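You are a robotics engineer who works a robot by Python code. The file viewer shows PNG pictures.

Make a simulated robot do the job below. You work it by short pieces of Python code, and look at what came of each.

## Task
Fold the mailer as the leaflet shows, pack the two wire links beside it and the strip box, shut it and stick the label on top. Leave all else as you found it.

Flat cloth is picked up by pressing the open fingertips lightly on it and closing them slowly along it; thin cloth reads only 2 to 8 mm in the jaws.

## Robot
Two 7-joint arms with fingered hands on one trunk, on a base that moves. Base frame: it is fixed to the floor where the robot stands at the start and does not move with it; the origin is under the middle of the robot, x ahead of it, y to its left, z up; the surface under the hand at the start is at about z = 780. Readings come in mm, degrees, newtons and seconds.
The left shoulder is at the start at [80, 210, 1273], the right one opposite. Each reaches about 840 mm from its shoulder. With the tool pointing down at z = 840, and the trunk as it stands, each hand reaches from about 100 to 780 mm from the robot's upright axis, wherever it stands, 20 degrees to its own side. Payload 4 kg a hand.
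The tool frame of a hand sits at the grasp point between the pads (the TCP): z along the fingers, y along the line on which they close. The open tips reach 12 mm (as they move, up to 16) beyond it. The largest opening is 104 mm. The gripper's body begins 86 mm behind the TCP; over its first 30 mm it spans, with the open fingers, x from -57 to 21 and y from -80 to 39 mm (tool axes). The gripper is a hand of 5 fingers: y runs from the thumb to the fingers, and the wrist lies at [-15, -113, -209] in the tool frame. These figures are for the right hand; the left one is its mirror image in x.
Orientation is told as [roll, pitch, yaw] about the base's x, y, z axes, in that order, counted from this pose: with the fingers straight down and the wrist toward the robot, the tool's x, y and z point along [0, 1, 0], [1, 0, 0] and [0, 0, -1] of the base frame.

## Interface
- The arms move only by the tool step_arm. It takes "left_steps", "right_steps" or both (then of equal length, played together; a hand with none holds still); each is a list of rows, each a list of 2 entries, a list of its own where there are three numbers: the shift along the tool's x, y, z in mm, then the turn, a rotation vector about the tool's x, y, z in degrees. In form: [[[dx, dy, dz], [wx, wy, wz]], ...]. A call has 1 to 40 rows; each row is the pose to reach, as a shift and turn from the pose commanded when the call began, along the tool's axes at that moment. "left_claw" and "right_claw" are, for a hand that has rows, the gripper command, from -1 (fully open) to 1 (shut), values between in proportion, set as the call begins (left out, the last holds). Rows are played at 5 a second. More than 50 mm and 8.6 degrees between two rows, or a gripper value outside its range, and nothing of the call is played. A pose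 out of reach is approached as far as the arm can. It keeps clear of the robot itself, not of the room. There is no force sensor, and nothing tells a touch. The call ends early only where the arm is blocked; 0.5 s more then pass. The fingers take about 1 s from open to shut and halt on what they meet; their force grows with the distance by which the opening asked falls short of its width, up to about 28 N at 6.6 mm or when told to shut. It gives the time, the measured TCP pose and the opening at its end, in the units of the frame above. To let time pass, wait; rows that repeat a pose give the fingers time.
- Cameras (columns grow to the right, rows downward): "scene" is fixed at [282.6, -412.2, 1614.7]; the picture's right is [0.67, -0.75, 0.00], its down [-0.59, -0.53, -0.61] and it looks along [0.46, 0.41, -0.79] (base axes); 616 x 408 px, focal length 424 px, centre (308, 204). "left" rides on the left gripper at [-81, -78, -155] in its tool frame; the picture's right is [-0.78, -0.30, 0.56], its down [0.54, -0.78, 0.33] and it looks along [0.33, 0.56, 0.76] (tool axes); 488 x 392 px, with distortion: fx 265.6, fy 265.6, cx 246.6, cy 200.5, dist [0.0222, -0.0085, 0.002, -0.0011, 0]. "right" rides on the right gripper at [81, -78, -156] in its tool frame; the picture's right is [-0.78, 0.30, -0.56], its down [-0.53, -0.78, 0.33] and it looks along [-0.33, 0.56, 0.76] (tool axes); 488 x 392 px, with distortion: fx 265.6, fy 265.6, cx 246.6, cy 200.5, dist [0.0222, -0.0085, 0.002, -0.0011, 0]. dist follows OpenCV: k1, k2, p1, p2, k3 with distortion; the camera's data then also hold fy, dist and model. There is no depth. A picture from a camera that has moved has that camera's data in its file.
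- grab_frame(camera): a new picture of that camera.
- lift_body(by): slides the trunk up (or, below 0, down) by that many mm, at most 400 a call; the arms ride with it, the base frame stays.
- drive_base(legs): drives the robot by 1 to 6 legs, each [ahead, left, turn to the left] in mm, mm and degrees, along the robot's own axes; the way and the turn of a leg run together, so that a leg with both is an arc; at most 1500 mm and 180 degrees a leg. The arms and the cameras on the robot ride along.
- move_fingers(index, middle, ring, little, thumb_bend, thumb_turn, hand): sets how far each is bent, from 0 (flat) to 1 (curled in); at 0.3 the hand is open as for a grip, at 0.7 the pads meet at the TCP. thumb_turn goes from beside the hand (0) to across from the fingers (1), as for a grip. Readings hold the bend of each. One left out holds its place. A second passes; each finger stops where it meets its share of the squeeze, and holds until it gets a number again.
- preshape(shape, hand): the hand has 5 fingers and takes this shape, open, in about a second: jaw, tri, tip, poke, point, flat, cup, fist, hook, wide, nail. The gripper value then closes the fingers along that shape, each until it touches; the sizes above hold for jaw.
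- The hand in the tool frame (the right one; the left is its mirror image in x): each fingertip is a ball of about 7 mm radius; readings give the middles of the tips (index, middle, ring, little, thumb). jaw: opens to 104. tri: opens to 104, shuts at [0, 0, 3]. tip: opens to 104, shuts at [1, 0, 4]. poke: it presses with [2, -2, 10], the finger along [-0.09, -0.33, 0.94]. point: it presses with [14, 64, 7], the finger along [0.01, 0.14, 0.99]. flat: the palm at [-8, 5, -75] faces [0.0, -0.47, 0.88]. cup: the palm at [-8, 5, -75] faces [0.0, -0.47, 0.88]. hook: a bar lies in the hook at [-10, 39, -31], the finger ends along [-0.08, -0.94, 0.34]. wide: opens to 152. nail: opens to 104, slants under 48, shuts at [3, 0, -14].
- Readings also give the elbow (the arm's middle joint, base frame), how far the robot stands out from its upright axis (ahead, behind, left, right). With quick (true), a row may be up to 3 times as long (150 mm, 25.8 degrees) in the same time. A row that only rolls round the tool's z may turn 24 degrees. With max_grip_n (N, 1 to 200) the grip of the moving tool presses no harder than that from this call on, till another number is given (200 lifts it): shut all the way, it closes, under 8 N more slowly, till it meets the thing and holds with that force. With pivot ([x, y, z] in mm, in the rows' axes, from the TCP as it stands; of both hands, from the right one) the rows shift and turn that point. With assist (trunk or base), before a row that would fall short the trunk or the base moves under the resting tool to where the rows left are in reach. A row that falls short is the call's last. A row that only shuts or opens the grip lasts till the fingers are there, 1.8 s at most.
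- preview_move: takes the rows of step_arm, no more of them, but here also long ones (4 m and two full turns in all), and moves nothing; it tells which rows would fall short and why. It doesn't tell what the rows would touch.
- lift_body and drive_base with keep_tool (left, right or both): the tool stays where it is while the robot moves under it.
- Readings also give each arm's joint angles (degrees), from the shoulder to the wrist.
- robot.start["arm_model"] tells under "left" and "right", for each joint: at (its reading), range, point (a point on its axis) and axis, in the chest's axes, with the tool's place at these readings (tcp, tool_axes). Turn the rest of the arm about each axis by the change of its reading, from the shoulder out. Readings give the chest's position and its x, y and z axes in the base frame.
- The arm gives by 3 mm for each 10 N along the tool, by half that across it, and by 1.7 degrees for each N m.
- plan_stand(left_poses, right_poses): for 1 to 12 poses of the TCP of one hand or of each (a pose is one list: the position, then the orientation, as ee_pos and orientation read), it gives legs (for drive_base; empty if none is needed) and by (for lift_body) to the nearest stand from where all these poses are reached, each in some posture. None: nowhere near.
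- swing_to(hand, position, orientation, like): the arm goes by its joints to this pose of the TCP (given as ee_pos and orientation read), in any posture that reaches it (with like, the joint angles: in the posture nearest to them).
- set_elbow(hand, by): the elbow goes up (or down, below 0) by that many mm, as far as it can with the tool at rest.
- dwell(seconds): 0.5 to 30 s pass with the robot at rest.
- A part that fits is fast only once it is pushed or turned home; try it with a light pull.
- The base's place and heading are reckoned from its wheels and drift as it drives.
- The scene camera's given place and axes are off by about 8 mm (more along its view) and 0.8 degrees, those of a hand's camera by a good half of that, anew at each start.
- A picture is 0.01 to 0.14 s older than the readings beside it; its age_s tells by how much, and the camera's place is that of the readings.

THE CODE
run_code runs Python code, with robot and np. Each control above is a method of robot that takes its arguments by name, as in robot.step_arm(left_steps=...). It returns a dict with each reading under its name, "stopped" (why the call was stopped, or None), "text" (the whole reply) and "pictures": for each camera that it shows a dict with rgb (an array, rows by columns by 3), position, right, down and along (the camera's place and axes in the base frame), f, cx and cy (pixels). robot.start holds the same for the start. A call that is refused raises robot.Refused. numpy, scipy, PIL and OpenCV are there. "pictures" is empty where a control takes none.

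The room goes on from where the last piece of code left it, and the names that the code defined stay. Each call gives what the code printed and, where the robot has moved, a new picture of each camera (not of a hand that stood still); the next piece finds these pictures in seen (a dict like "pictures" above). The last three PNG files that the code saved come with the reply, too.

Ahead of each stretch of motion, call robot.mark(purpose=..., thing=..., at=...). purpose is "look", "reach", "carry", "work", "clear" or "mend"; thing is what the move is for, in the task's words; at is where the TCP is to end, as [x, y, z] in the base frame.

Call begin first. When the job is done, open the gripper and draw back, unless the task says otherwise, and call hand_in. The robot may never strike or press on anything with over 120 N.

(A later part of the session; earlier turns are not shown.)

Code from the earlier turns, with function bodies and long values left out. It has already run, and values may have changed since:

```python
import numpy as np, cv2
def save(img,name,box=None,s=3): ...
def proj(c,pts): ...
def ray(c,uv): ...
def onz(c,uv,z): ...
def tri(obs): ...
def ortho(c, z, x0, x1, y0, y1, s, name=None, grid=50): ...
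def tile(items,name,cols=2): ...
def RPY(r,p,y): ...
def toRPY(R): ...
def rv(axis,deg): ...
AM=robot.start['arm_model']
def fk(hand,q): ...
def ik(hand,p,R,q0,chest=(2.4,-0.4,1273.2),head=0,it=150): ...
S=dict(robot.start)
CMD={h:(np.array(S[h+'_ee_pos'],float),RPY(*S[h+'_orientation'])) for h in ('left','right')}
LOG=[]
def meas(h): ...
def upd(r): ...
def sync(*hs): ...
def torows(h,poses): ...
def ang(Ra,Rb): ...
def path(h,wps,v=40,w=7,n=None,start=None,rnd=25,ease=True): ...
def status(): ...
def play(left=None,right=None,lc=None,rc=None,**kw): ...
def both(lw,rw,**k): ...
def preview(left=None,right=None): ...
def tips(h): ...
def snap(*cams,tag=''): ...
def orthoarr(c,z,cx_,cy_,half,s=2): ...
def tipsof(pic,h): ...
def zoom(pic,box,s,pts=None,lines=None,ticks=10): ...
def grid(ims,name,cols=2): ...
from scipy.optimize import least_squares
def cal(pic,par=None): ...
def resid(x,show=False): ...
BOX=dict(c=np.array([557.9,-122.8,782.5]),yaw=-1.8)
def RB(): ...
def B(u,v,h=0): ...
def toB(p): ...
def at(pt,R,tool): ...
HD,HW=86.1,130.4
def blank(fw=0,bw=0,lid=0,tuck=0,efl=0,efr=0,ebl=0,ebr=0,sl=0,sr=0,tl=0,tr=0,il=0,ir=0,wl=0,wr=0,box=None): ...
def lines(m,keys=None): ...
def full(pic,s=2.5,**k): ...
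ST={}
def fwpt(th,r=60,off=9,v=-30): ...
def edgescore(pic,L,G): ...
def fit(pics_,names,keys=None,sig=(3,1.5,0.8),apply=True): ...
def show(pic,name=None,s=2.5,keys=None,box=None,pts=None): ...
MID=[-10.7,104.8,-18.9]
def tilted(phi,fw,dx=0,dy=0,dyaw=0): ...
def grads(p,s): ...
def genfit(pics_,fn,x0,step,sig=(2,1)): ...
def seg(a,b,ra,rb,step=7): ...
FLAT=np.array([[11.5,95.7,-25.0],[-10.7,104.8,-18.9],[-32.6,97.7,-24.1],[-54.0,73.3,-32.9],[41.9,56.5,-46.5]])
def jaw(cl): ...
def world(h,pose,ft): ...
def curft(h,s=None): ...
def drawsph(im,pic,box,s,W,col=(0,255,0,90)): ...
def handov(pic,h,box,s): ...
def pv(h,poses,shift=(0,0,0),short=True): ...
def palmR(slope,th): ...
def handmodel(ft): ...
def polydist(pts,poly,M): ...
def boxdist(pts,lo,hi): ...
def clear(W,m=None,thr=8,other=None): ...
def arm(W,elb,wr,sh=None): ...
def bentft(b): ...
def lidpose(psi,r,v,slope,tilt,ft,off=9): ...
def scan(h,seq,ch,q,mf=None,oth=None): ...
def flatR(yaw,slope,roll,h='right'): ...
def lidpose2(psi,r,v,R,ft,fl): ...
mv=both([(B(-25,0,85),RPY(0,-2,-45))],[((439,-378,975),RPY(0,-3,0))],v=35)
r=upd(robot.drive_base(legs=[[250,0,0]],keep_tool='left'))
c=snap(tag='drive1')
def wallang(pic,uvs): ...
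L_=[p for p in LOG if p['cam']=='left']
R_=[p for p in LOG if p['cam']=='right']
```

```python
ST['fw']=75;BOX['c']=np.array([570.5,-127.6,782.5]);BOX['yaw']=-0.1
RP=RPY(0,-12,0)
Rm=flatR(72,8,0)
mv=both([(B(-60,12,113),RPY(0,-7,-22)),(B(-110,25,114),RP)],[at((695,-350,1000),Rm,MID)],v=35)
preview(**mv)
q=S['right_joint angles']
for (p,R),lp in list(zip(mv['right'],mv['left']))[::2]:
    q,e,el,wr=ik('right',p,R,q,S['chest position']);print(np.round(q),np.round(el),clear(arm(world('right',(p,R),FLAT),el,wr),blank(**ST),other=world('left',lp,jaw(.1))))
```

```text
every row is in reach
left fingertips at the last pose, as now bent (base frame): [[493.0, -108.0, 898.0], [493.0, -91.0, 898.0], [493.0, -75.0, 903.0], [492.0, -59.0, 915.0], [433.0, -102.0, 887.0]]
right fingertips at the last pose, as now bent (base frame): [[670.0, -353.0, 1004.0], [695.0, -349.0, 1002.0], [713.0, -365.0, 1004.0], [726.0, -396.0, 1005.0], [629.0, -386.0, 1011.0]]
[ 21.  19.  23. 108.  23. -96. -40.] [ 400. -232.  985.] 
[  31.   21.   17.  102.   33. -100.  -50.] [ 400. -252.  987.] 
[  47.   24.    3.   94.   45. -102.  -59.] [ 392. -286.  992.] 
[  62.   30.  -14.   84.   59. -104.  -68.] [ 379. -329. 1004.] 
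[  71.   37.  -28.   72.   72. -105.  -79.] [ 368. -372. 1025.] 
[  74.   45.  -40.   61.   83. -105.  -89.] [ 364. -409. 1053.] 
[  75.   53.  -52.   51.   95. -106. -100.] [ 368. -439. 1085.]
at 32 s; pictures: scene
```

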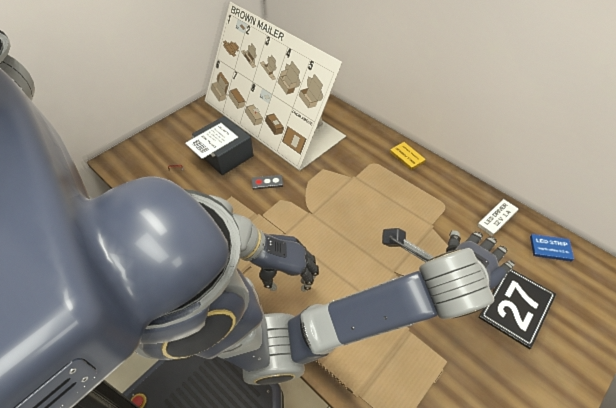

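```python
RP=RPY(0,-13,0)
mv=both([(B(-55,12,125),RPY(0,-7,-22)),(B(-99,25,143),RP)],[at((695,-350,1000),Rm,MID)],v=35)
robot.mark(purpose='reach',thing='mailer front wall',at=[float(a) for a in B(-99,25,43)])
play(**mv);status()
c=snap('left')
print(wallang(c['left'],[(300,200)]))
show(c['left'],'a.png',pts=tips('left'))
```

```text
left [ 474.  -103.2  924.4] [  0.  -12.8  -0.1] err [ 2.5 -0.8 -1.1] dang [ 0.   0.2 -0.1] gap 45.2 q [-58.6, 10.5, -37.0, 103.1, -46.7, -109.0, 77.7] elb [348.8, 182.5, 975.6]
right [ 656.4 -435.   947.8] [  0.1 -20.2  71.9] err [ 0.  -0.8  1.4] dang [ 0.2  0.  -0.1] gap 96.0 q [66.6, 46.9, -27.4, 52.9, 76.1, -115.5, -99.8] elb [399.8, -402.5, 1054.8]
t 35.9 chest [244.4, -1.3, 1273.8] [241.4, -2.4, 0.3]
code31:7: RuntimeWarning: invalid value encountered in sqrt
  t=(-b_-np.sqrt(b_*b_-4*a*cc))/(2*a);p=o+d*t;out.append((round(np.degrees(np.arctan2(p[2],-p[0])),1),round(p[1])))
Traceback (most recent call last):
  File "code33", line 7, in <module>
    print(wallang(c['left'],[(300,200)]))
          ~~~~~~~^^^^^^^^^^^^^^^^^^^^^^^
  File "code31", line 7, in wallang
    t=(-b_-np.sqrt(b_*b_-4*a*cc))/(2*a);p=o+d*t;out.append((round(np.degrees(np.arctan2(p[2],-p[0])),1),round(p[1])))
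                                                                                                        ~~~~~^^^^^^
ValueError: cannot convert float NaN to integer
at 36 s; pictures: scene, right, left
```

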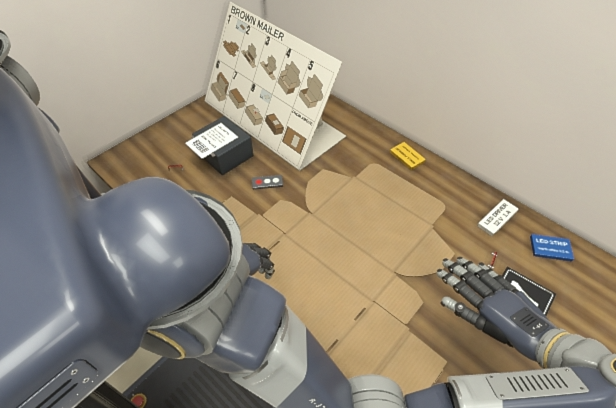

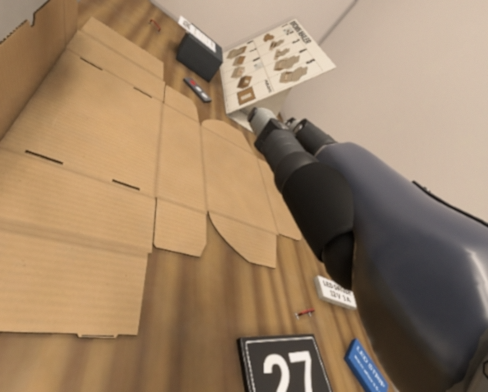

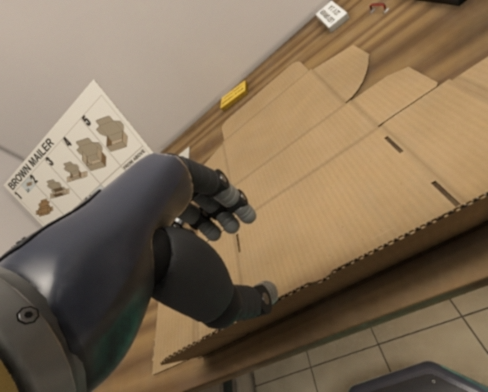

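```python
show(c['left'],'a.png',pts=tips('left'))
print(toB(tips('left')))
print(clear(world('left',(meas('left')[0]-[0,0,100],meas('left')[1]),curft('left')),blank(**ST),thr=12))
r=upd(robot.lift_body(by=-100))
for h in CMD: CMD[h]=(CMD[h][0]-[0,0,100],CMD[h][1])
status()
c=snap()
show(c['left'],'b.png',pts=tips('left'));print(toB(tips('left')))
```

```text
[[ -65.89   18.23  144.66]
 [ -66.43   35.13  144.33]
 [ -65.84   51.43  148.05]
 [ -66.85   66.93  161.05]
 [-126.2    24.33  132.5 ]]

left [ 474.1 -102.6  824.9] [  0.  -12.8  -0.2] err [ 2.6 -0.2 -0.6] dang [ 0.   0.2 -0.2] gap 45.2 q [-58.9, 10.4, -36.6, 103.3, -46.8, -108.9, 77.5] elb [355.1, 184.4, 872.8]
right [ 655.2 -435.4  847.9] [  0.  -20.2  71.9] err [-1.2 -1.2  1.5] dang [ 0.2 -0.1 -0.1] gap 96.0 q [67.2, 47.2, -28.6, 52.9, 77.1, -115.2, -99.7] elb [398.8, -405.0, 956.9]
t 37.7 chest [244.1, -1.5, 1172.7] [241.4, -2.4, 0.3]
[[ -65.8    18.78   45.16]
 [ -66.31   35.68   44.83]
 [ -65.7    51.98   48.55]
 [ -66.67   67.48   61.55]
 [-126.1    24.98   33.  ]]
at 38 s; pictures: scene, right, left, a.png, b.png
```

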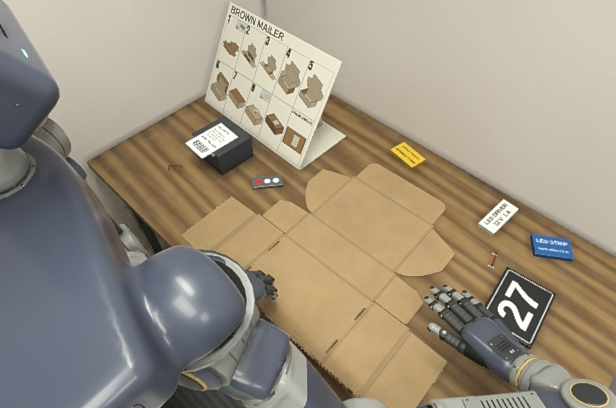

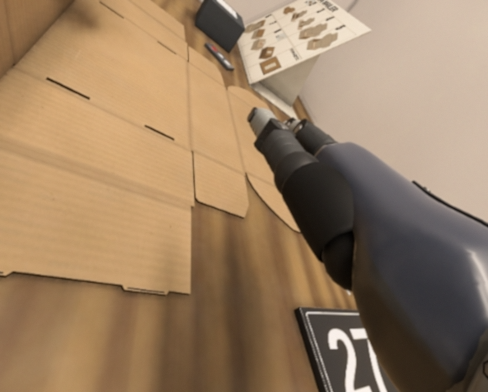

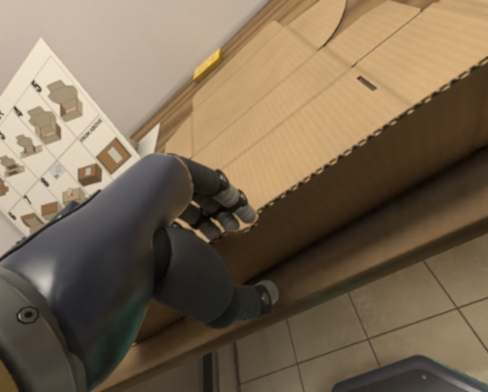

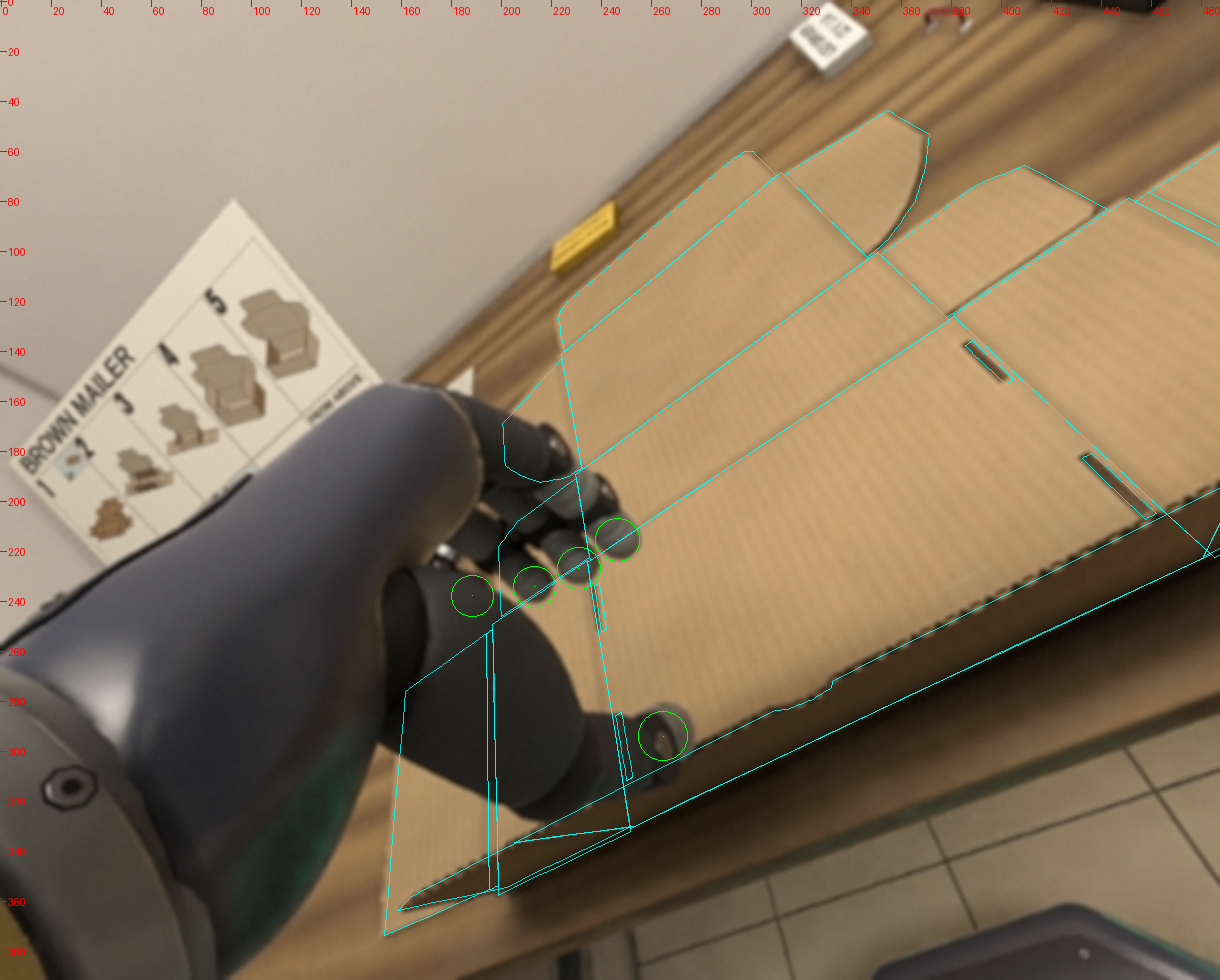

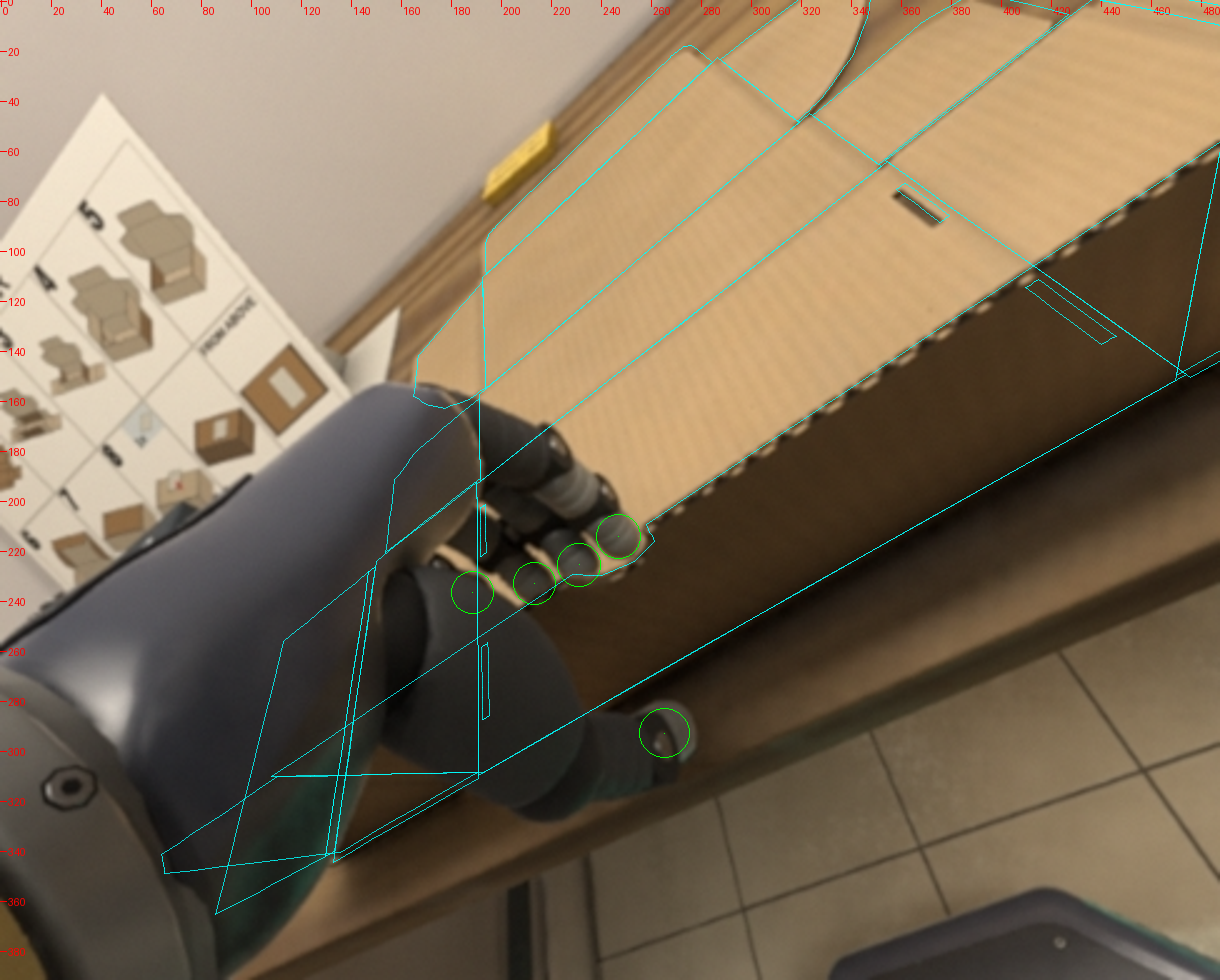

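```python
pl=path('left',[((466,-102,870),RPY(0,-6,0)),((440,-102,962),RPY(0,8,0))],v=20,w=4)
preview(left=pl)
robot.mark(purpose='reach',thing='mailer front wall',at=[float(a) for a in CMD['left'][0]])
play(left=[CMD['left']],lc=1);status();print(S['left_fingertips'],S['left_bend'])
c=snap('left');show(c['left'],'a.png',pts=tips('left'))
```

```text
left hand would fall short: row 6, 7, 8, 9 (row 6: joint 1, 6 at its end (1 is at the shoulder); short by 17.0 mm and 2.0 degrees; another posture of the arm reaches the last pose; with assist the robot looks for a place from which the rows are in reach)
left fingertips at the last pose, as now bent (base frame): [[471.0, -108.0, 953.0], [471.0, -91.0, 953.0], [473.0, -75.0, 957.0], [476.0, -59.0, 969.0], [411.0, -102.0, 963.0]]
left [ 473.1 -102.4  825. ] [  0.1 -12.8  -0.1] err [ 1.6  0.  -0.5] dang [ 0.1  0.2 -0.1] gap 0.0 q [-58.9, 10.4, -36.6, 103.2, -46.9, -108.9, 77.6] elb [352.9, 182.8, 876.0]
right [ 655.3 -435.4  847.5] [  0.1 -20.2  71.8] err [-1.1 -1.2  1.1] dang [ 0.2  0.  -0.2] gap 96.0 q [67.2, 47.1, -28.6, 52.9, 77.1, -115.1, -99.7] elb [398.8, -405.0, 956.9]
t 39.8 chest [244.2, -1.5, 1172.6] [241.4, -2.4, 0.3]
[[-9.8, 1.9, 3.4], [11.6, 3.9, 2.0], [27.8, 2.6, 1.1], [43.1, 2.4, -11.7], [-1.7, -10.6, 2.7]] [0.7, 0.71, 0.71, 0.71, 0.68, 1.0]
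at 40 s; pictures: scene, left, a.png
```

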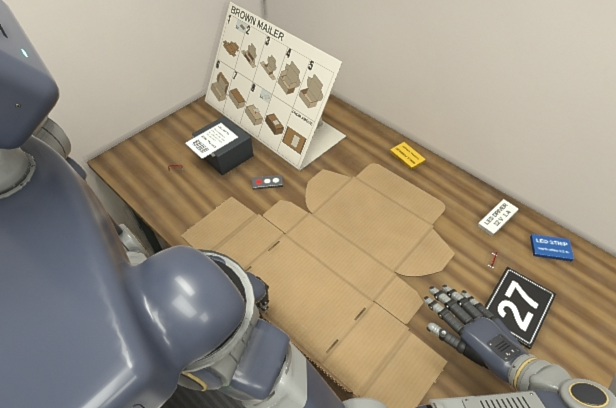

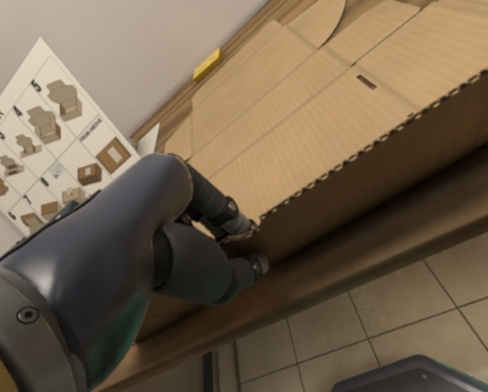

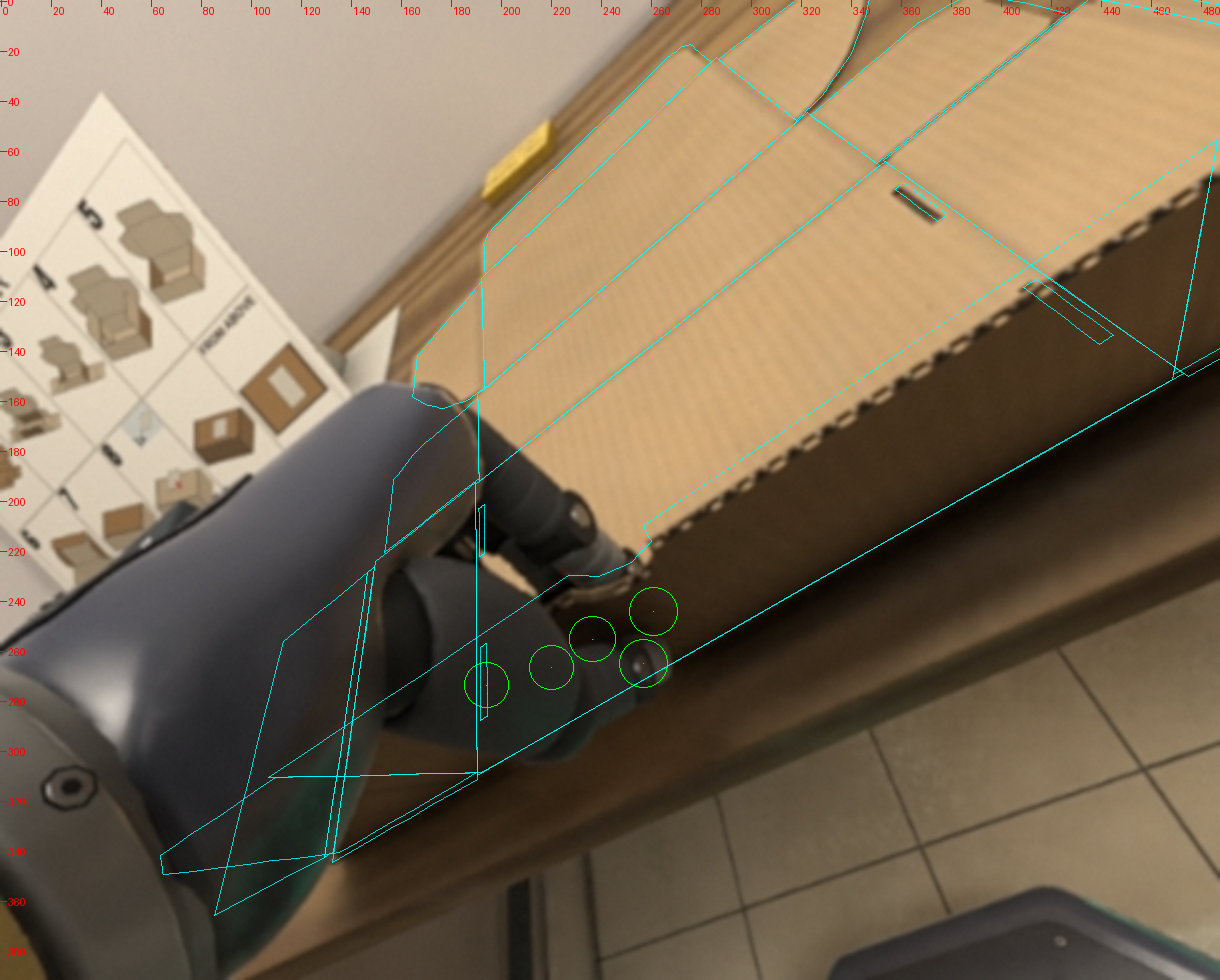

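```python
for pit,x,z in ((8,440,962),(0,440,962),(-8,440,962),(0,445,940),(-5,440,940)):
    pl=path('left',[((x,-102,z),RPY(0,pit,0))],v=20,w=4)
    print(pit,x,z,pv('left',pl))
def swivel(h,p,R,q0,ch):
    out=[]
    for d in (-60,-30,0,30,60):
        q=np.array(q0,float);q[2]+=d;q,e,el,wr=ik(h,p,R,q,ch);out.append((np.round(q),round(e,1),np.round(el)))
    return out
for o in swivel('left',(440,-102,962),RPY(0,8,0),S['left_joint angles'],S['chest position']): print(o)
for o in swivel('left',*meas('left'),S['left_joint angles'],S['chest position']): print(o)
```

```text
8 440 962 left hand would fall short: row 6, 7, 8, 9 (row 6: joint 1, 6 at its end (1 is at the shoulder); short by 19.0 mm and 3.0 degrees; another posture of the arm reaches the last pose; with assist the robot looks for a place from which the rows are in reach)
0 440 962 left hand would fall short: row 6, 7, 8, 9 (row 6: joint 1, 6 at its end (1 is at the shoulder); short by 12.0 mm and 1.0 degrees; another posture of the arm reaches the last pose; with assist the robot looks for a place from which the rows are in reach)
-8 440 962 left hand would fall short: row 6, 7, 8, 9 (row 6: joint 1, 6 at its end (1 is at the shoulder); short by 5.0 mm and 0.0 degrees; the last pose is in reach with the trunk moved by 100.0 mm; with assist the robot looks for a place from which the rows are in reach)
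0 445 940 left hand would fall short: row 6, 7, 8 (row 6: joint 1, 6 at its end (1 is at the shoulder); short by 9.0 mm and 1.0 degrees; another posture of the arm reaches the last pose; with assist the robot looks for a place from which the rows are in reach)
-5 440 940 left hand would fall short: row 6, 7, 8 (row 6: joint 1, 6 at its end (1 is at the shoulder); short by 9.0 mm and 1.0 degrees; the last pose is in reach with the trunk moved by 100.0 mm; with assist the robot looks for a place from which the rows are in reach)
(array([-105.,   41.,   34.,  113.,  -62., -113.,   33.]), np.float64(62.4), array([264.,  36., 934.]))
(array([-105.,   41.,   34.,  113.,  -62., -113.,   33.]), np.float64(62.4), array([264.,  36., 934.]))
(array([-105.,   41.,   34.,  113.,  -62., -113.,   33.]), np.float64(62.4), array([264.,  36., 934.]))
(array([-105.,   41.,   34.,  113.,  -62., -113.,   33.]), np.float64(62.4), array([264.,  36., 934.]))
(array([-105.,   41.,   34.,  113.,  -62., -113.,   33.]), np.float64(62.4), array([264.,  36., 934.]))
(array([ -53.,   11.,  -43.,  103.,  -45., -110.,   78.]), np.float64(0.1), array([360., 181., 876.]))
(array([ -55.,   11.,  -41.,  103.,  -45., -110.,   78.]), np.float64(0.2), array([358., 182., 876.]))
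(array([ -59.,   10.,  -36.,  103.,  -47., -109.,   77.]), np.float64(0.1), array([352., 182., 875.]))
(array([ -65.,   10.,  -29.,  103.,  -48., -108.,   76.]), np.float64(0.2), array([345., 182., 874.]))
(array([ -76.,    9.,  -17.,  103.,  -50., -107.,   75.]), np.float64(0.1), array([335., 183., 874.]))
at 40 s; pictures: scene
```

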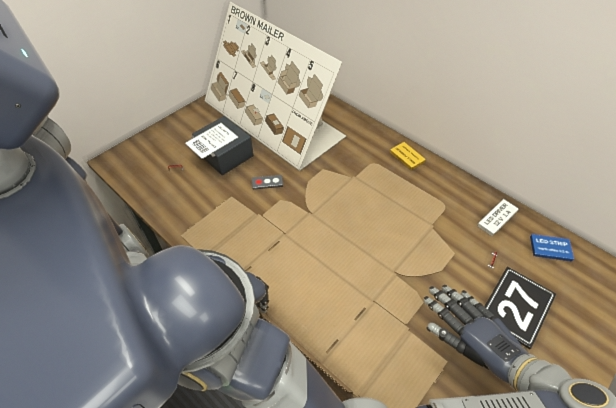

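```python
def swv(h,p,R,ch=None,show_=True):
    ch=np.array(ch if ch is not None else S['chest position']);s=1 if h=='left' else -1
    Sh=ch+np.array(AM[h]['point'][1]);W=np.array(p)+R@np.array([15*s,-113,-209]);ax=R@np.array([0,.604,.797])
    d=W-Sh;D=np.linalg.norm(d);d/=D;rho=np.sqrt(max(0,300.6**2-D*D/4))
    e1=np.array([0,0,-1.]);e1-=d*(e1@d);e1/=np.linalg.norm(e1);e2=np.cross(d,e1)*s
    out=[]
    for a in (-30,0,20,40,60,80,100):
        E=Sh+d*D/2+rho*(e1*np.cos(np.radians(a))+e2*np.sin(np.radians(a)))
        out.append('%d:%s q6=%.0f'%(a,np.round(E).astype(int).tolist(),np.degrees(np.arccos((W-E)@ax/np.linalg.norm(W-E)))))
    return 'D=%.0f '%D+' | '.join(out)
print(swv('left',*meas('left')))
print(swv('left',(440,-102,962),RPY(0,8,0)))
print(swv('left',(440,-102,930),RPY(-10,0,0)))
print(swv('right',*meas('right')))
for ro,pit,x,z in ((-10,0,440,930),(-10,-5,435,930),(-12,0,440,940),(-8,-5,430,935)):
    pl=path('left',[((x,-102,z),RPY(ro,pit,0))],v=20,w=4)
    print(ro,pit,x,z,pv('left',pl))
```

```text
D=342 -30:[197, 169, 902] q6=85 | 0:[321, 183, 873] q6=107 | 20:[406, 174, 886] q6=119 | 40:[480, 152, 924] q6=126 | 60:[534, 119, 981] q6=127 | 80:[563, 78, 1051] q6=122 | 100:[562, 36, 1126] q6=111
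D=299 -30:[211, 37, 953] q6=116 | 0:[341, 51, 918] q6=138 | 20:[429, 62, 934] q6=148 | 40:[507, 73, 979] q6=147 | 60:[564, 83, 1048] q6=137 | 80:[595, 90, 1133] q6=122 | 100:[594, 94, 1224] q6=106
D=263 -30:[188, 111, 922] q6=102 | 0:[323, 120, 886] q6=124 | 20:[416, 119, 902] q6=135 | 40:[497, 114, 948] q6=139 | 60:[558, 104, 1019] q6=134 | 80:[590, 92, 1107] q6=122 | 100:[590, 78, 1199] q6=107
D=523 -30:[503, -333, 967] q6=135 | 0:[440, -371, 948] q6=126 | 20:[400, -404, 957] q6=117 | 40:[369, -437, 981] q6=107 | 60:[350, -467, 1018] q6=97 | 80:[345, -490, 1064] q6=89 | 100:[355, -503, 1113] q6=82
-10 0 440 930 left hand would fall short: row 7 (row 7: joint 1, 6 at its end (1 is at the shoulder); short by 7.0 mm and 1.0 degrees; another posture of the arm reaches the last pose; with assist the robot looks for a place from which the rows are in reach)
-10 -5 435 930 every row is in reach
-12 0 440 940 left hand would fall short: row 8 (row 8: joint 1, 6 at its end (1 is at the shoulder); short by 9.0 mm and 1.0 degrees; another posture of the arm reaches the last pose; with assist the robot looks for a place from which the rows are in reach)
-8 -5 430 935 left hand would fall short: row 7, 8 (row 7: joint 1, 6 at its end (1 is at the shoulder); short by 8.0 mm and 1.0 degrees; another posture of the arm reaches the last pose; with assist the robot looks for a place from which the rows are in reach)
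at 40 s; pictures: scene
```

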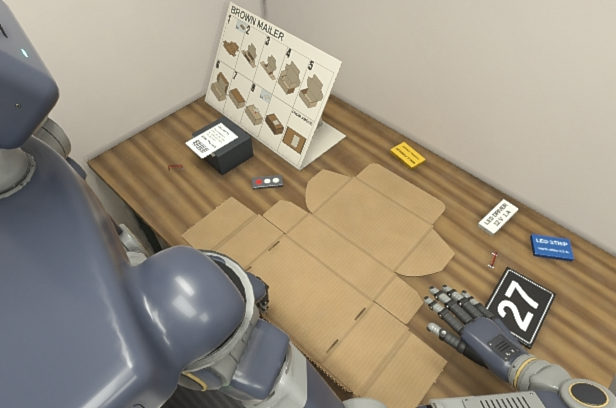

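```python
pl=path('left',[((462,-102,862),RPY(-2,-11,0)),((434,-102,925),RPY(-9,-7,0))],v=16,w=4)
t=pv('left',pl);print(t)
if 'every' in t:
    robot.mark(purpose='carry',thing='mailer',at=[434,-102,925])
    play(left=pl);status();print(S['left_fingertips'])
    c=snap()
    full(c['scene']).save('a.png');full(c['left']).save('b.png');full(c['right']).save('c.png')
```

```text
every row is in reach
left [ 437.3 -103.   924.4] [-9.  -7.1  0.2] err [ 3.3 -1.  -0.6] dang [ 0.  -0.1  0.2] gap 0.0 q [-106.5, 18.2, 12.5, 118.6, -56.1, -115.3, 61.6] elb [296.2, 141.1, 880.8]
right [ 655.6 -433.3  846.8] [  0.1 -20.2  71.8] err [-0.8  0.9  0.4] dang [ 0.2  0.  -0.2] gap 96.0 q [67.1, 47.2, -28.6, 52.9, 77.1, -115.1, -99.6] elb [395.0, -406.9, 954.1]
t 41.8 chest [244.0, -1.6, 1172.2] [241.4, -2.4, 0.3]
[[-5.7, 2.1, 4.1], [10.6, 2.9, 2.7], [27.9, -0.3, 0.1], [42.3, 0.0, -12.3], [-1.1, -9.3, 2.8]]
at 42 s; pictures: scene, left, a.png, b.png, c.png
```

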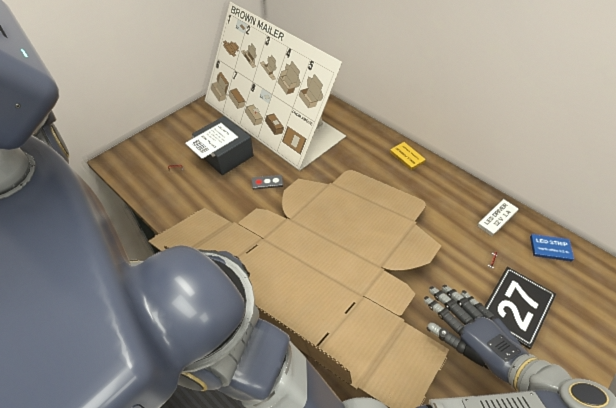

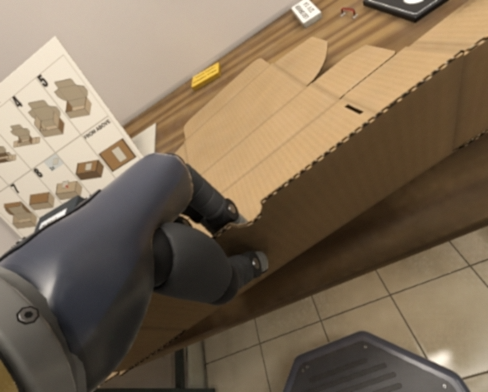

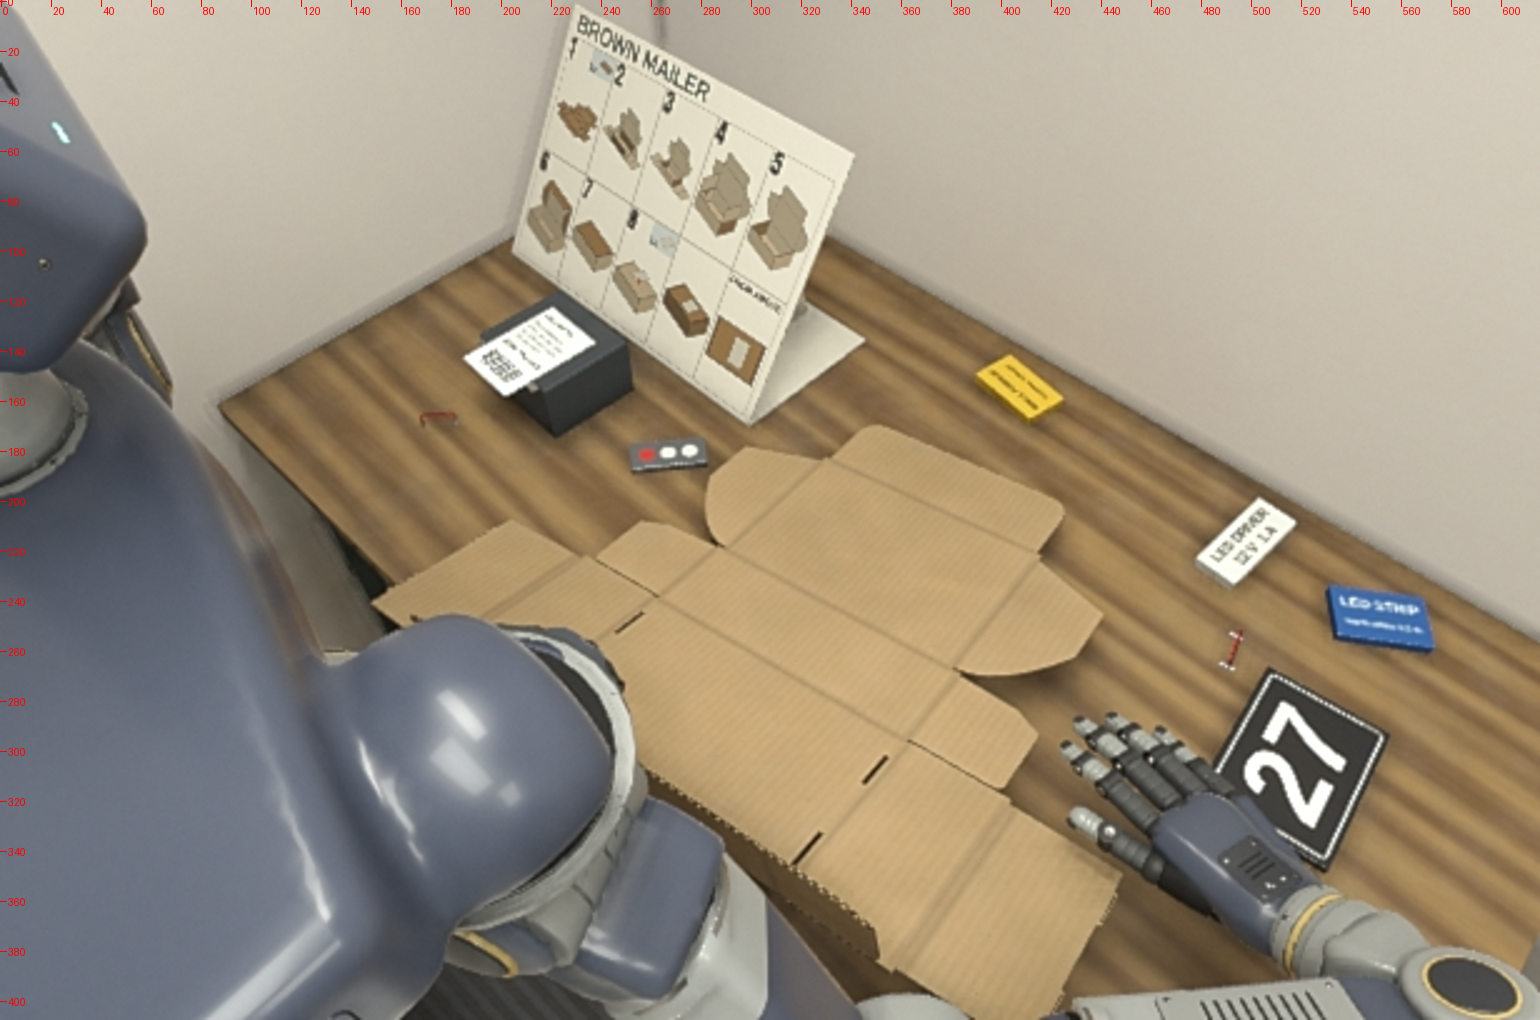

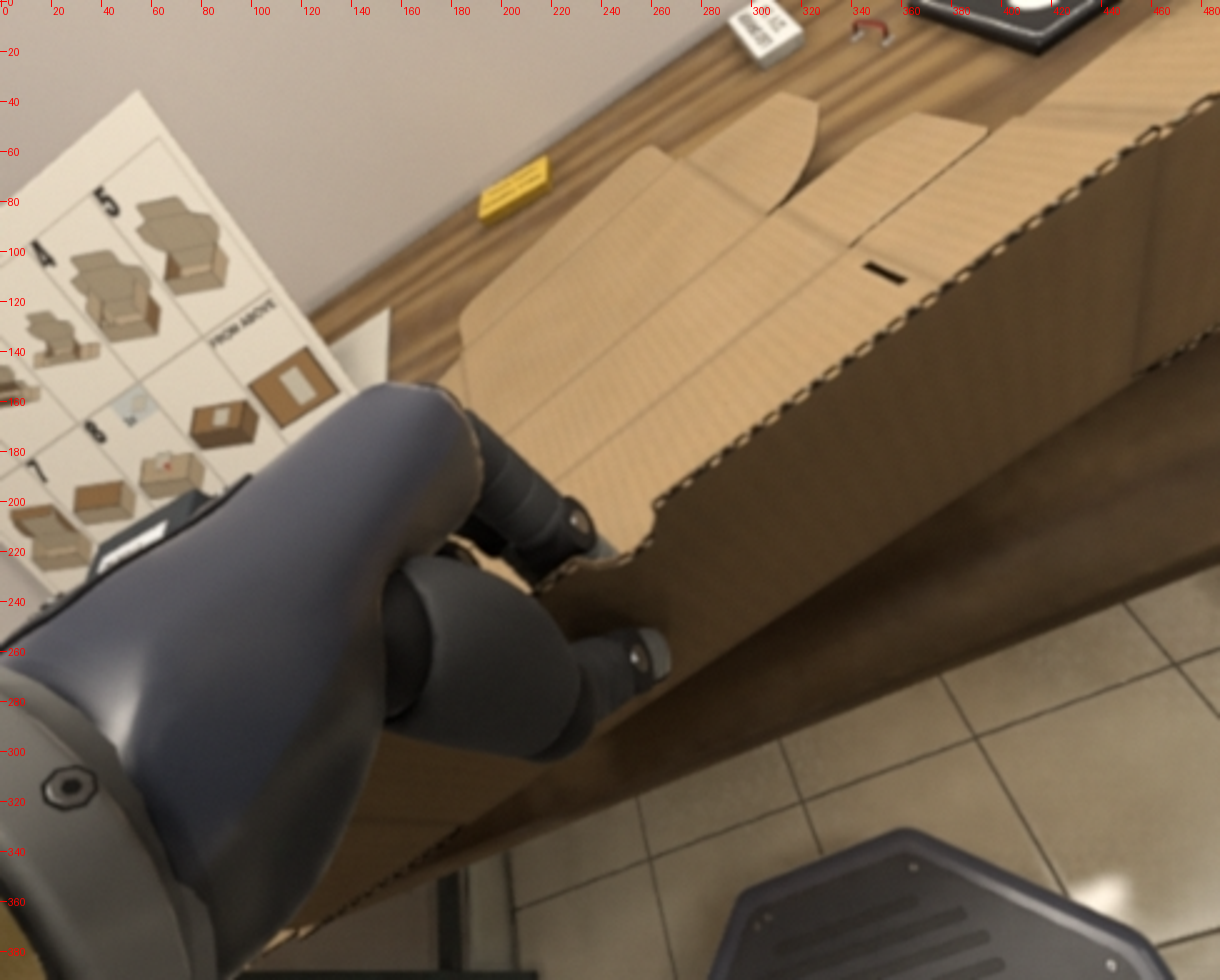

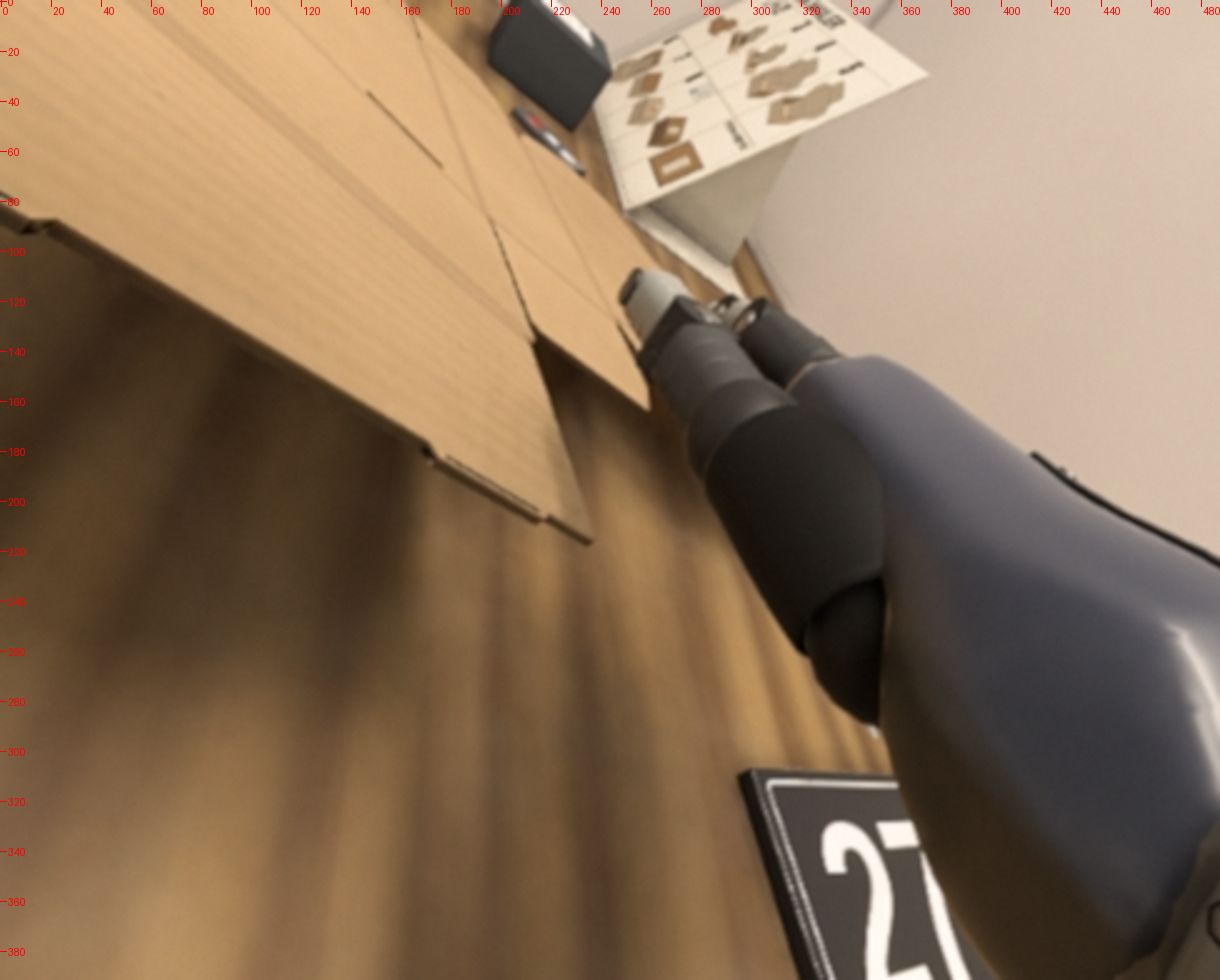

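```python
def mpt(m,key):
    if isinstance(key,str): return m[key][:-1].mean(0)
    if len(key)==2: return m[key[0]][key[1]]
    return (m['_'+key[0]]@np.array([key[1],key[2],0,1]))[:3]
def pfit(picks,names,s=2.5,prior={},apply=True,verbose=True):
    obs=[(cal(p),k,np.array(uv,float)/s-.5) for p,d in picks for k,uv in d.items()]
    def build(x):
        box=dict(BOX);box['c']=BOX['c'].copy();st=dict(ST);tl=list(BOX.get('tilt',(0,0)))
        for n,v in zip(names,x):
            if n in 'xyz': box['c']['xyz'.index(n)]+=v
            elif n=='yaw': box['yaw']+=v
            elif n=='rx': tl[0]+=v
            elif n=='ry': tl[1]+=v
            else: st[n]=st.get(n,0)+v
        box['tilt']=tuple(tl)
        return box,st
    def f(x):
        box,st=build(x);m=blank(**st,box=box)
        r=[proj(p,mpt(m,k)[None])[0]-uv for p,k,uv in obs]
        return np.r_[np.concatenate(r),[x[i]/prior.get(n,200) for i,n in enumerate(names)]]
    so=least_squares(f,np.zeros(len(names)),loss='soft_l1');box,st=build(so.x)
    r=so.fun[:2*len(obs)].reshape(-1,2)
    if verbose:
        print('c',box['c'],'yaw %.1f'%box['yaw'],'tilt',np.round(box['tilt'],1),{k:round(float(v),1) for k,v in st.items()})
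        print('rms',np.sqrt((r**2).mean()).round(2),[(o[0]['cam'],o[1],np.round(e,1).tolist()) for o,e in zip(obs,r) if np.abs(e).max()>2.5])
    if apply: BOX.update(box);ST.update(st)
pfit([(c['scene'],{('wr',5):(1102,614),('wr',4):(1077,656),('wl',5):(745,447),('ebr',2):(1038,735),('ebr',1):(1004,790),('ebr',0):(909,741),('ebl',0):(659,597),('ebl',2):(641,521),('lid',1):(1038,553),('lid',2):(831,458),('lid',0):(956,668),('lid',3):(722,545),('ir',2):(1120,877),('il',2):(511,521),('il',1):(372,603),'slot-11':(875,770),'slot-1-1':(807,848),'slot11':(629,622)}),
(c['left'],{('wr',5):(780,93),('wr',4):(818,104),('ebr',2):(917,113),('ebr',1):(988,127),('ebr',0):(851,245),'slot-11':(884,272),('lid',0):(768,214),('fw',0):(1135,373),('fw',1):(1163,124),('fw',2):(657,503)}),
(c['right'],{('ir',2):(592,541),('ebr',1):(535,327),('ebr',2):(650,409),'slot-11':(405,130)})],
['x','y','z','yaw','rx','ry','fw','bw','lid','sr','sl','wr','ebr'],prior={'wr':2,'ebr':2})
m=blank(**ST)
for k in ('bw','lid','wr','ebr','ir','il','wl'): print(k,m[k][:-1].round(0).tolist())
show(c['scene'],'a.png');show(c['right'],'b.png')
```

```text
c [ 524.06 -125.63  864.06] yaw 5.2 tilt [-5.2 15.2] {'fw': 68.8, 'bw': 5.3, 'lid': 2.2, 'sr': -0.5, 'sl': -0.9, 'wr': -0.1, 'ebr': -0.3}
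rms 1.17 [('scene', ('lid', 2), [-2.8, -0.0]), ('left', ('ebr', 1), [4.1, 0.2]), ('left', ('fw', 0), [-3.3, 0.8])]
bw [[620.0, -246.0, 853.0], [707.0, -238.0, 838.0], [681.0, 15.0, 815.0], [594.0, 7.0, 830.0]]
lid [[706.0, -232.0, 837.0], [872.0, -216.0, 815.0], [847.0, 24.0, 793.0], [681.0, 9.0, 816.0]]
wr [[708.0, -231.0, 837.0], [712.0, -247.0, 838.0], [730.0, -271.0, 838.0], [757.0, -289.0, 837.0], [786.0, -303.0, 834.0], [848.0, -298.0, 826.0], [865.0, -217.0, 816.0]]
ebr [[623.0, -245.0, 852.0], [632.0, -329.0, 859.0], [699.0, -323.0, 848.0], [709.0, -300.0, 844.0], [702.0, -238.0, 839.0]]
ir [[467.0, -357.0, 905.0], [479.0, -442.0, 911.0], [633.0, -430.0, 870.0], [627.0, -344.0, 862.0]]
il [[421.0, 93.0, 864.0], [414.0, 178.0, 854.0], [568.0, 191.0, 812.0], [580.0, 105.0, 821.0]]
wl [[683.0, 9.0, 815.0], [684.0, 25.0, 814.0], [697.0, 52.0, 809.0], [719.0, 74.0, 804.0], [745.0, 94.0, 799.0], [806.0, 99.0, 791.0], [840.0, 23.0, 794.0]]
at 42 s; pictures: a.png, b.png
```

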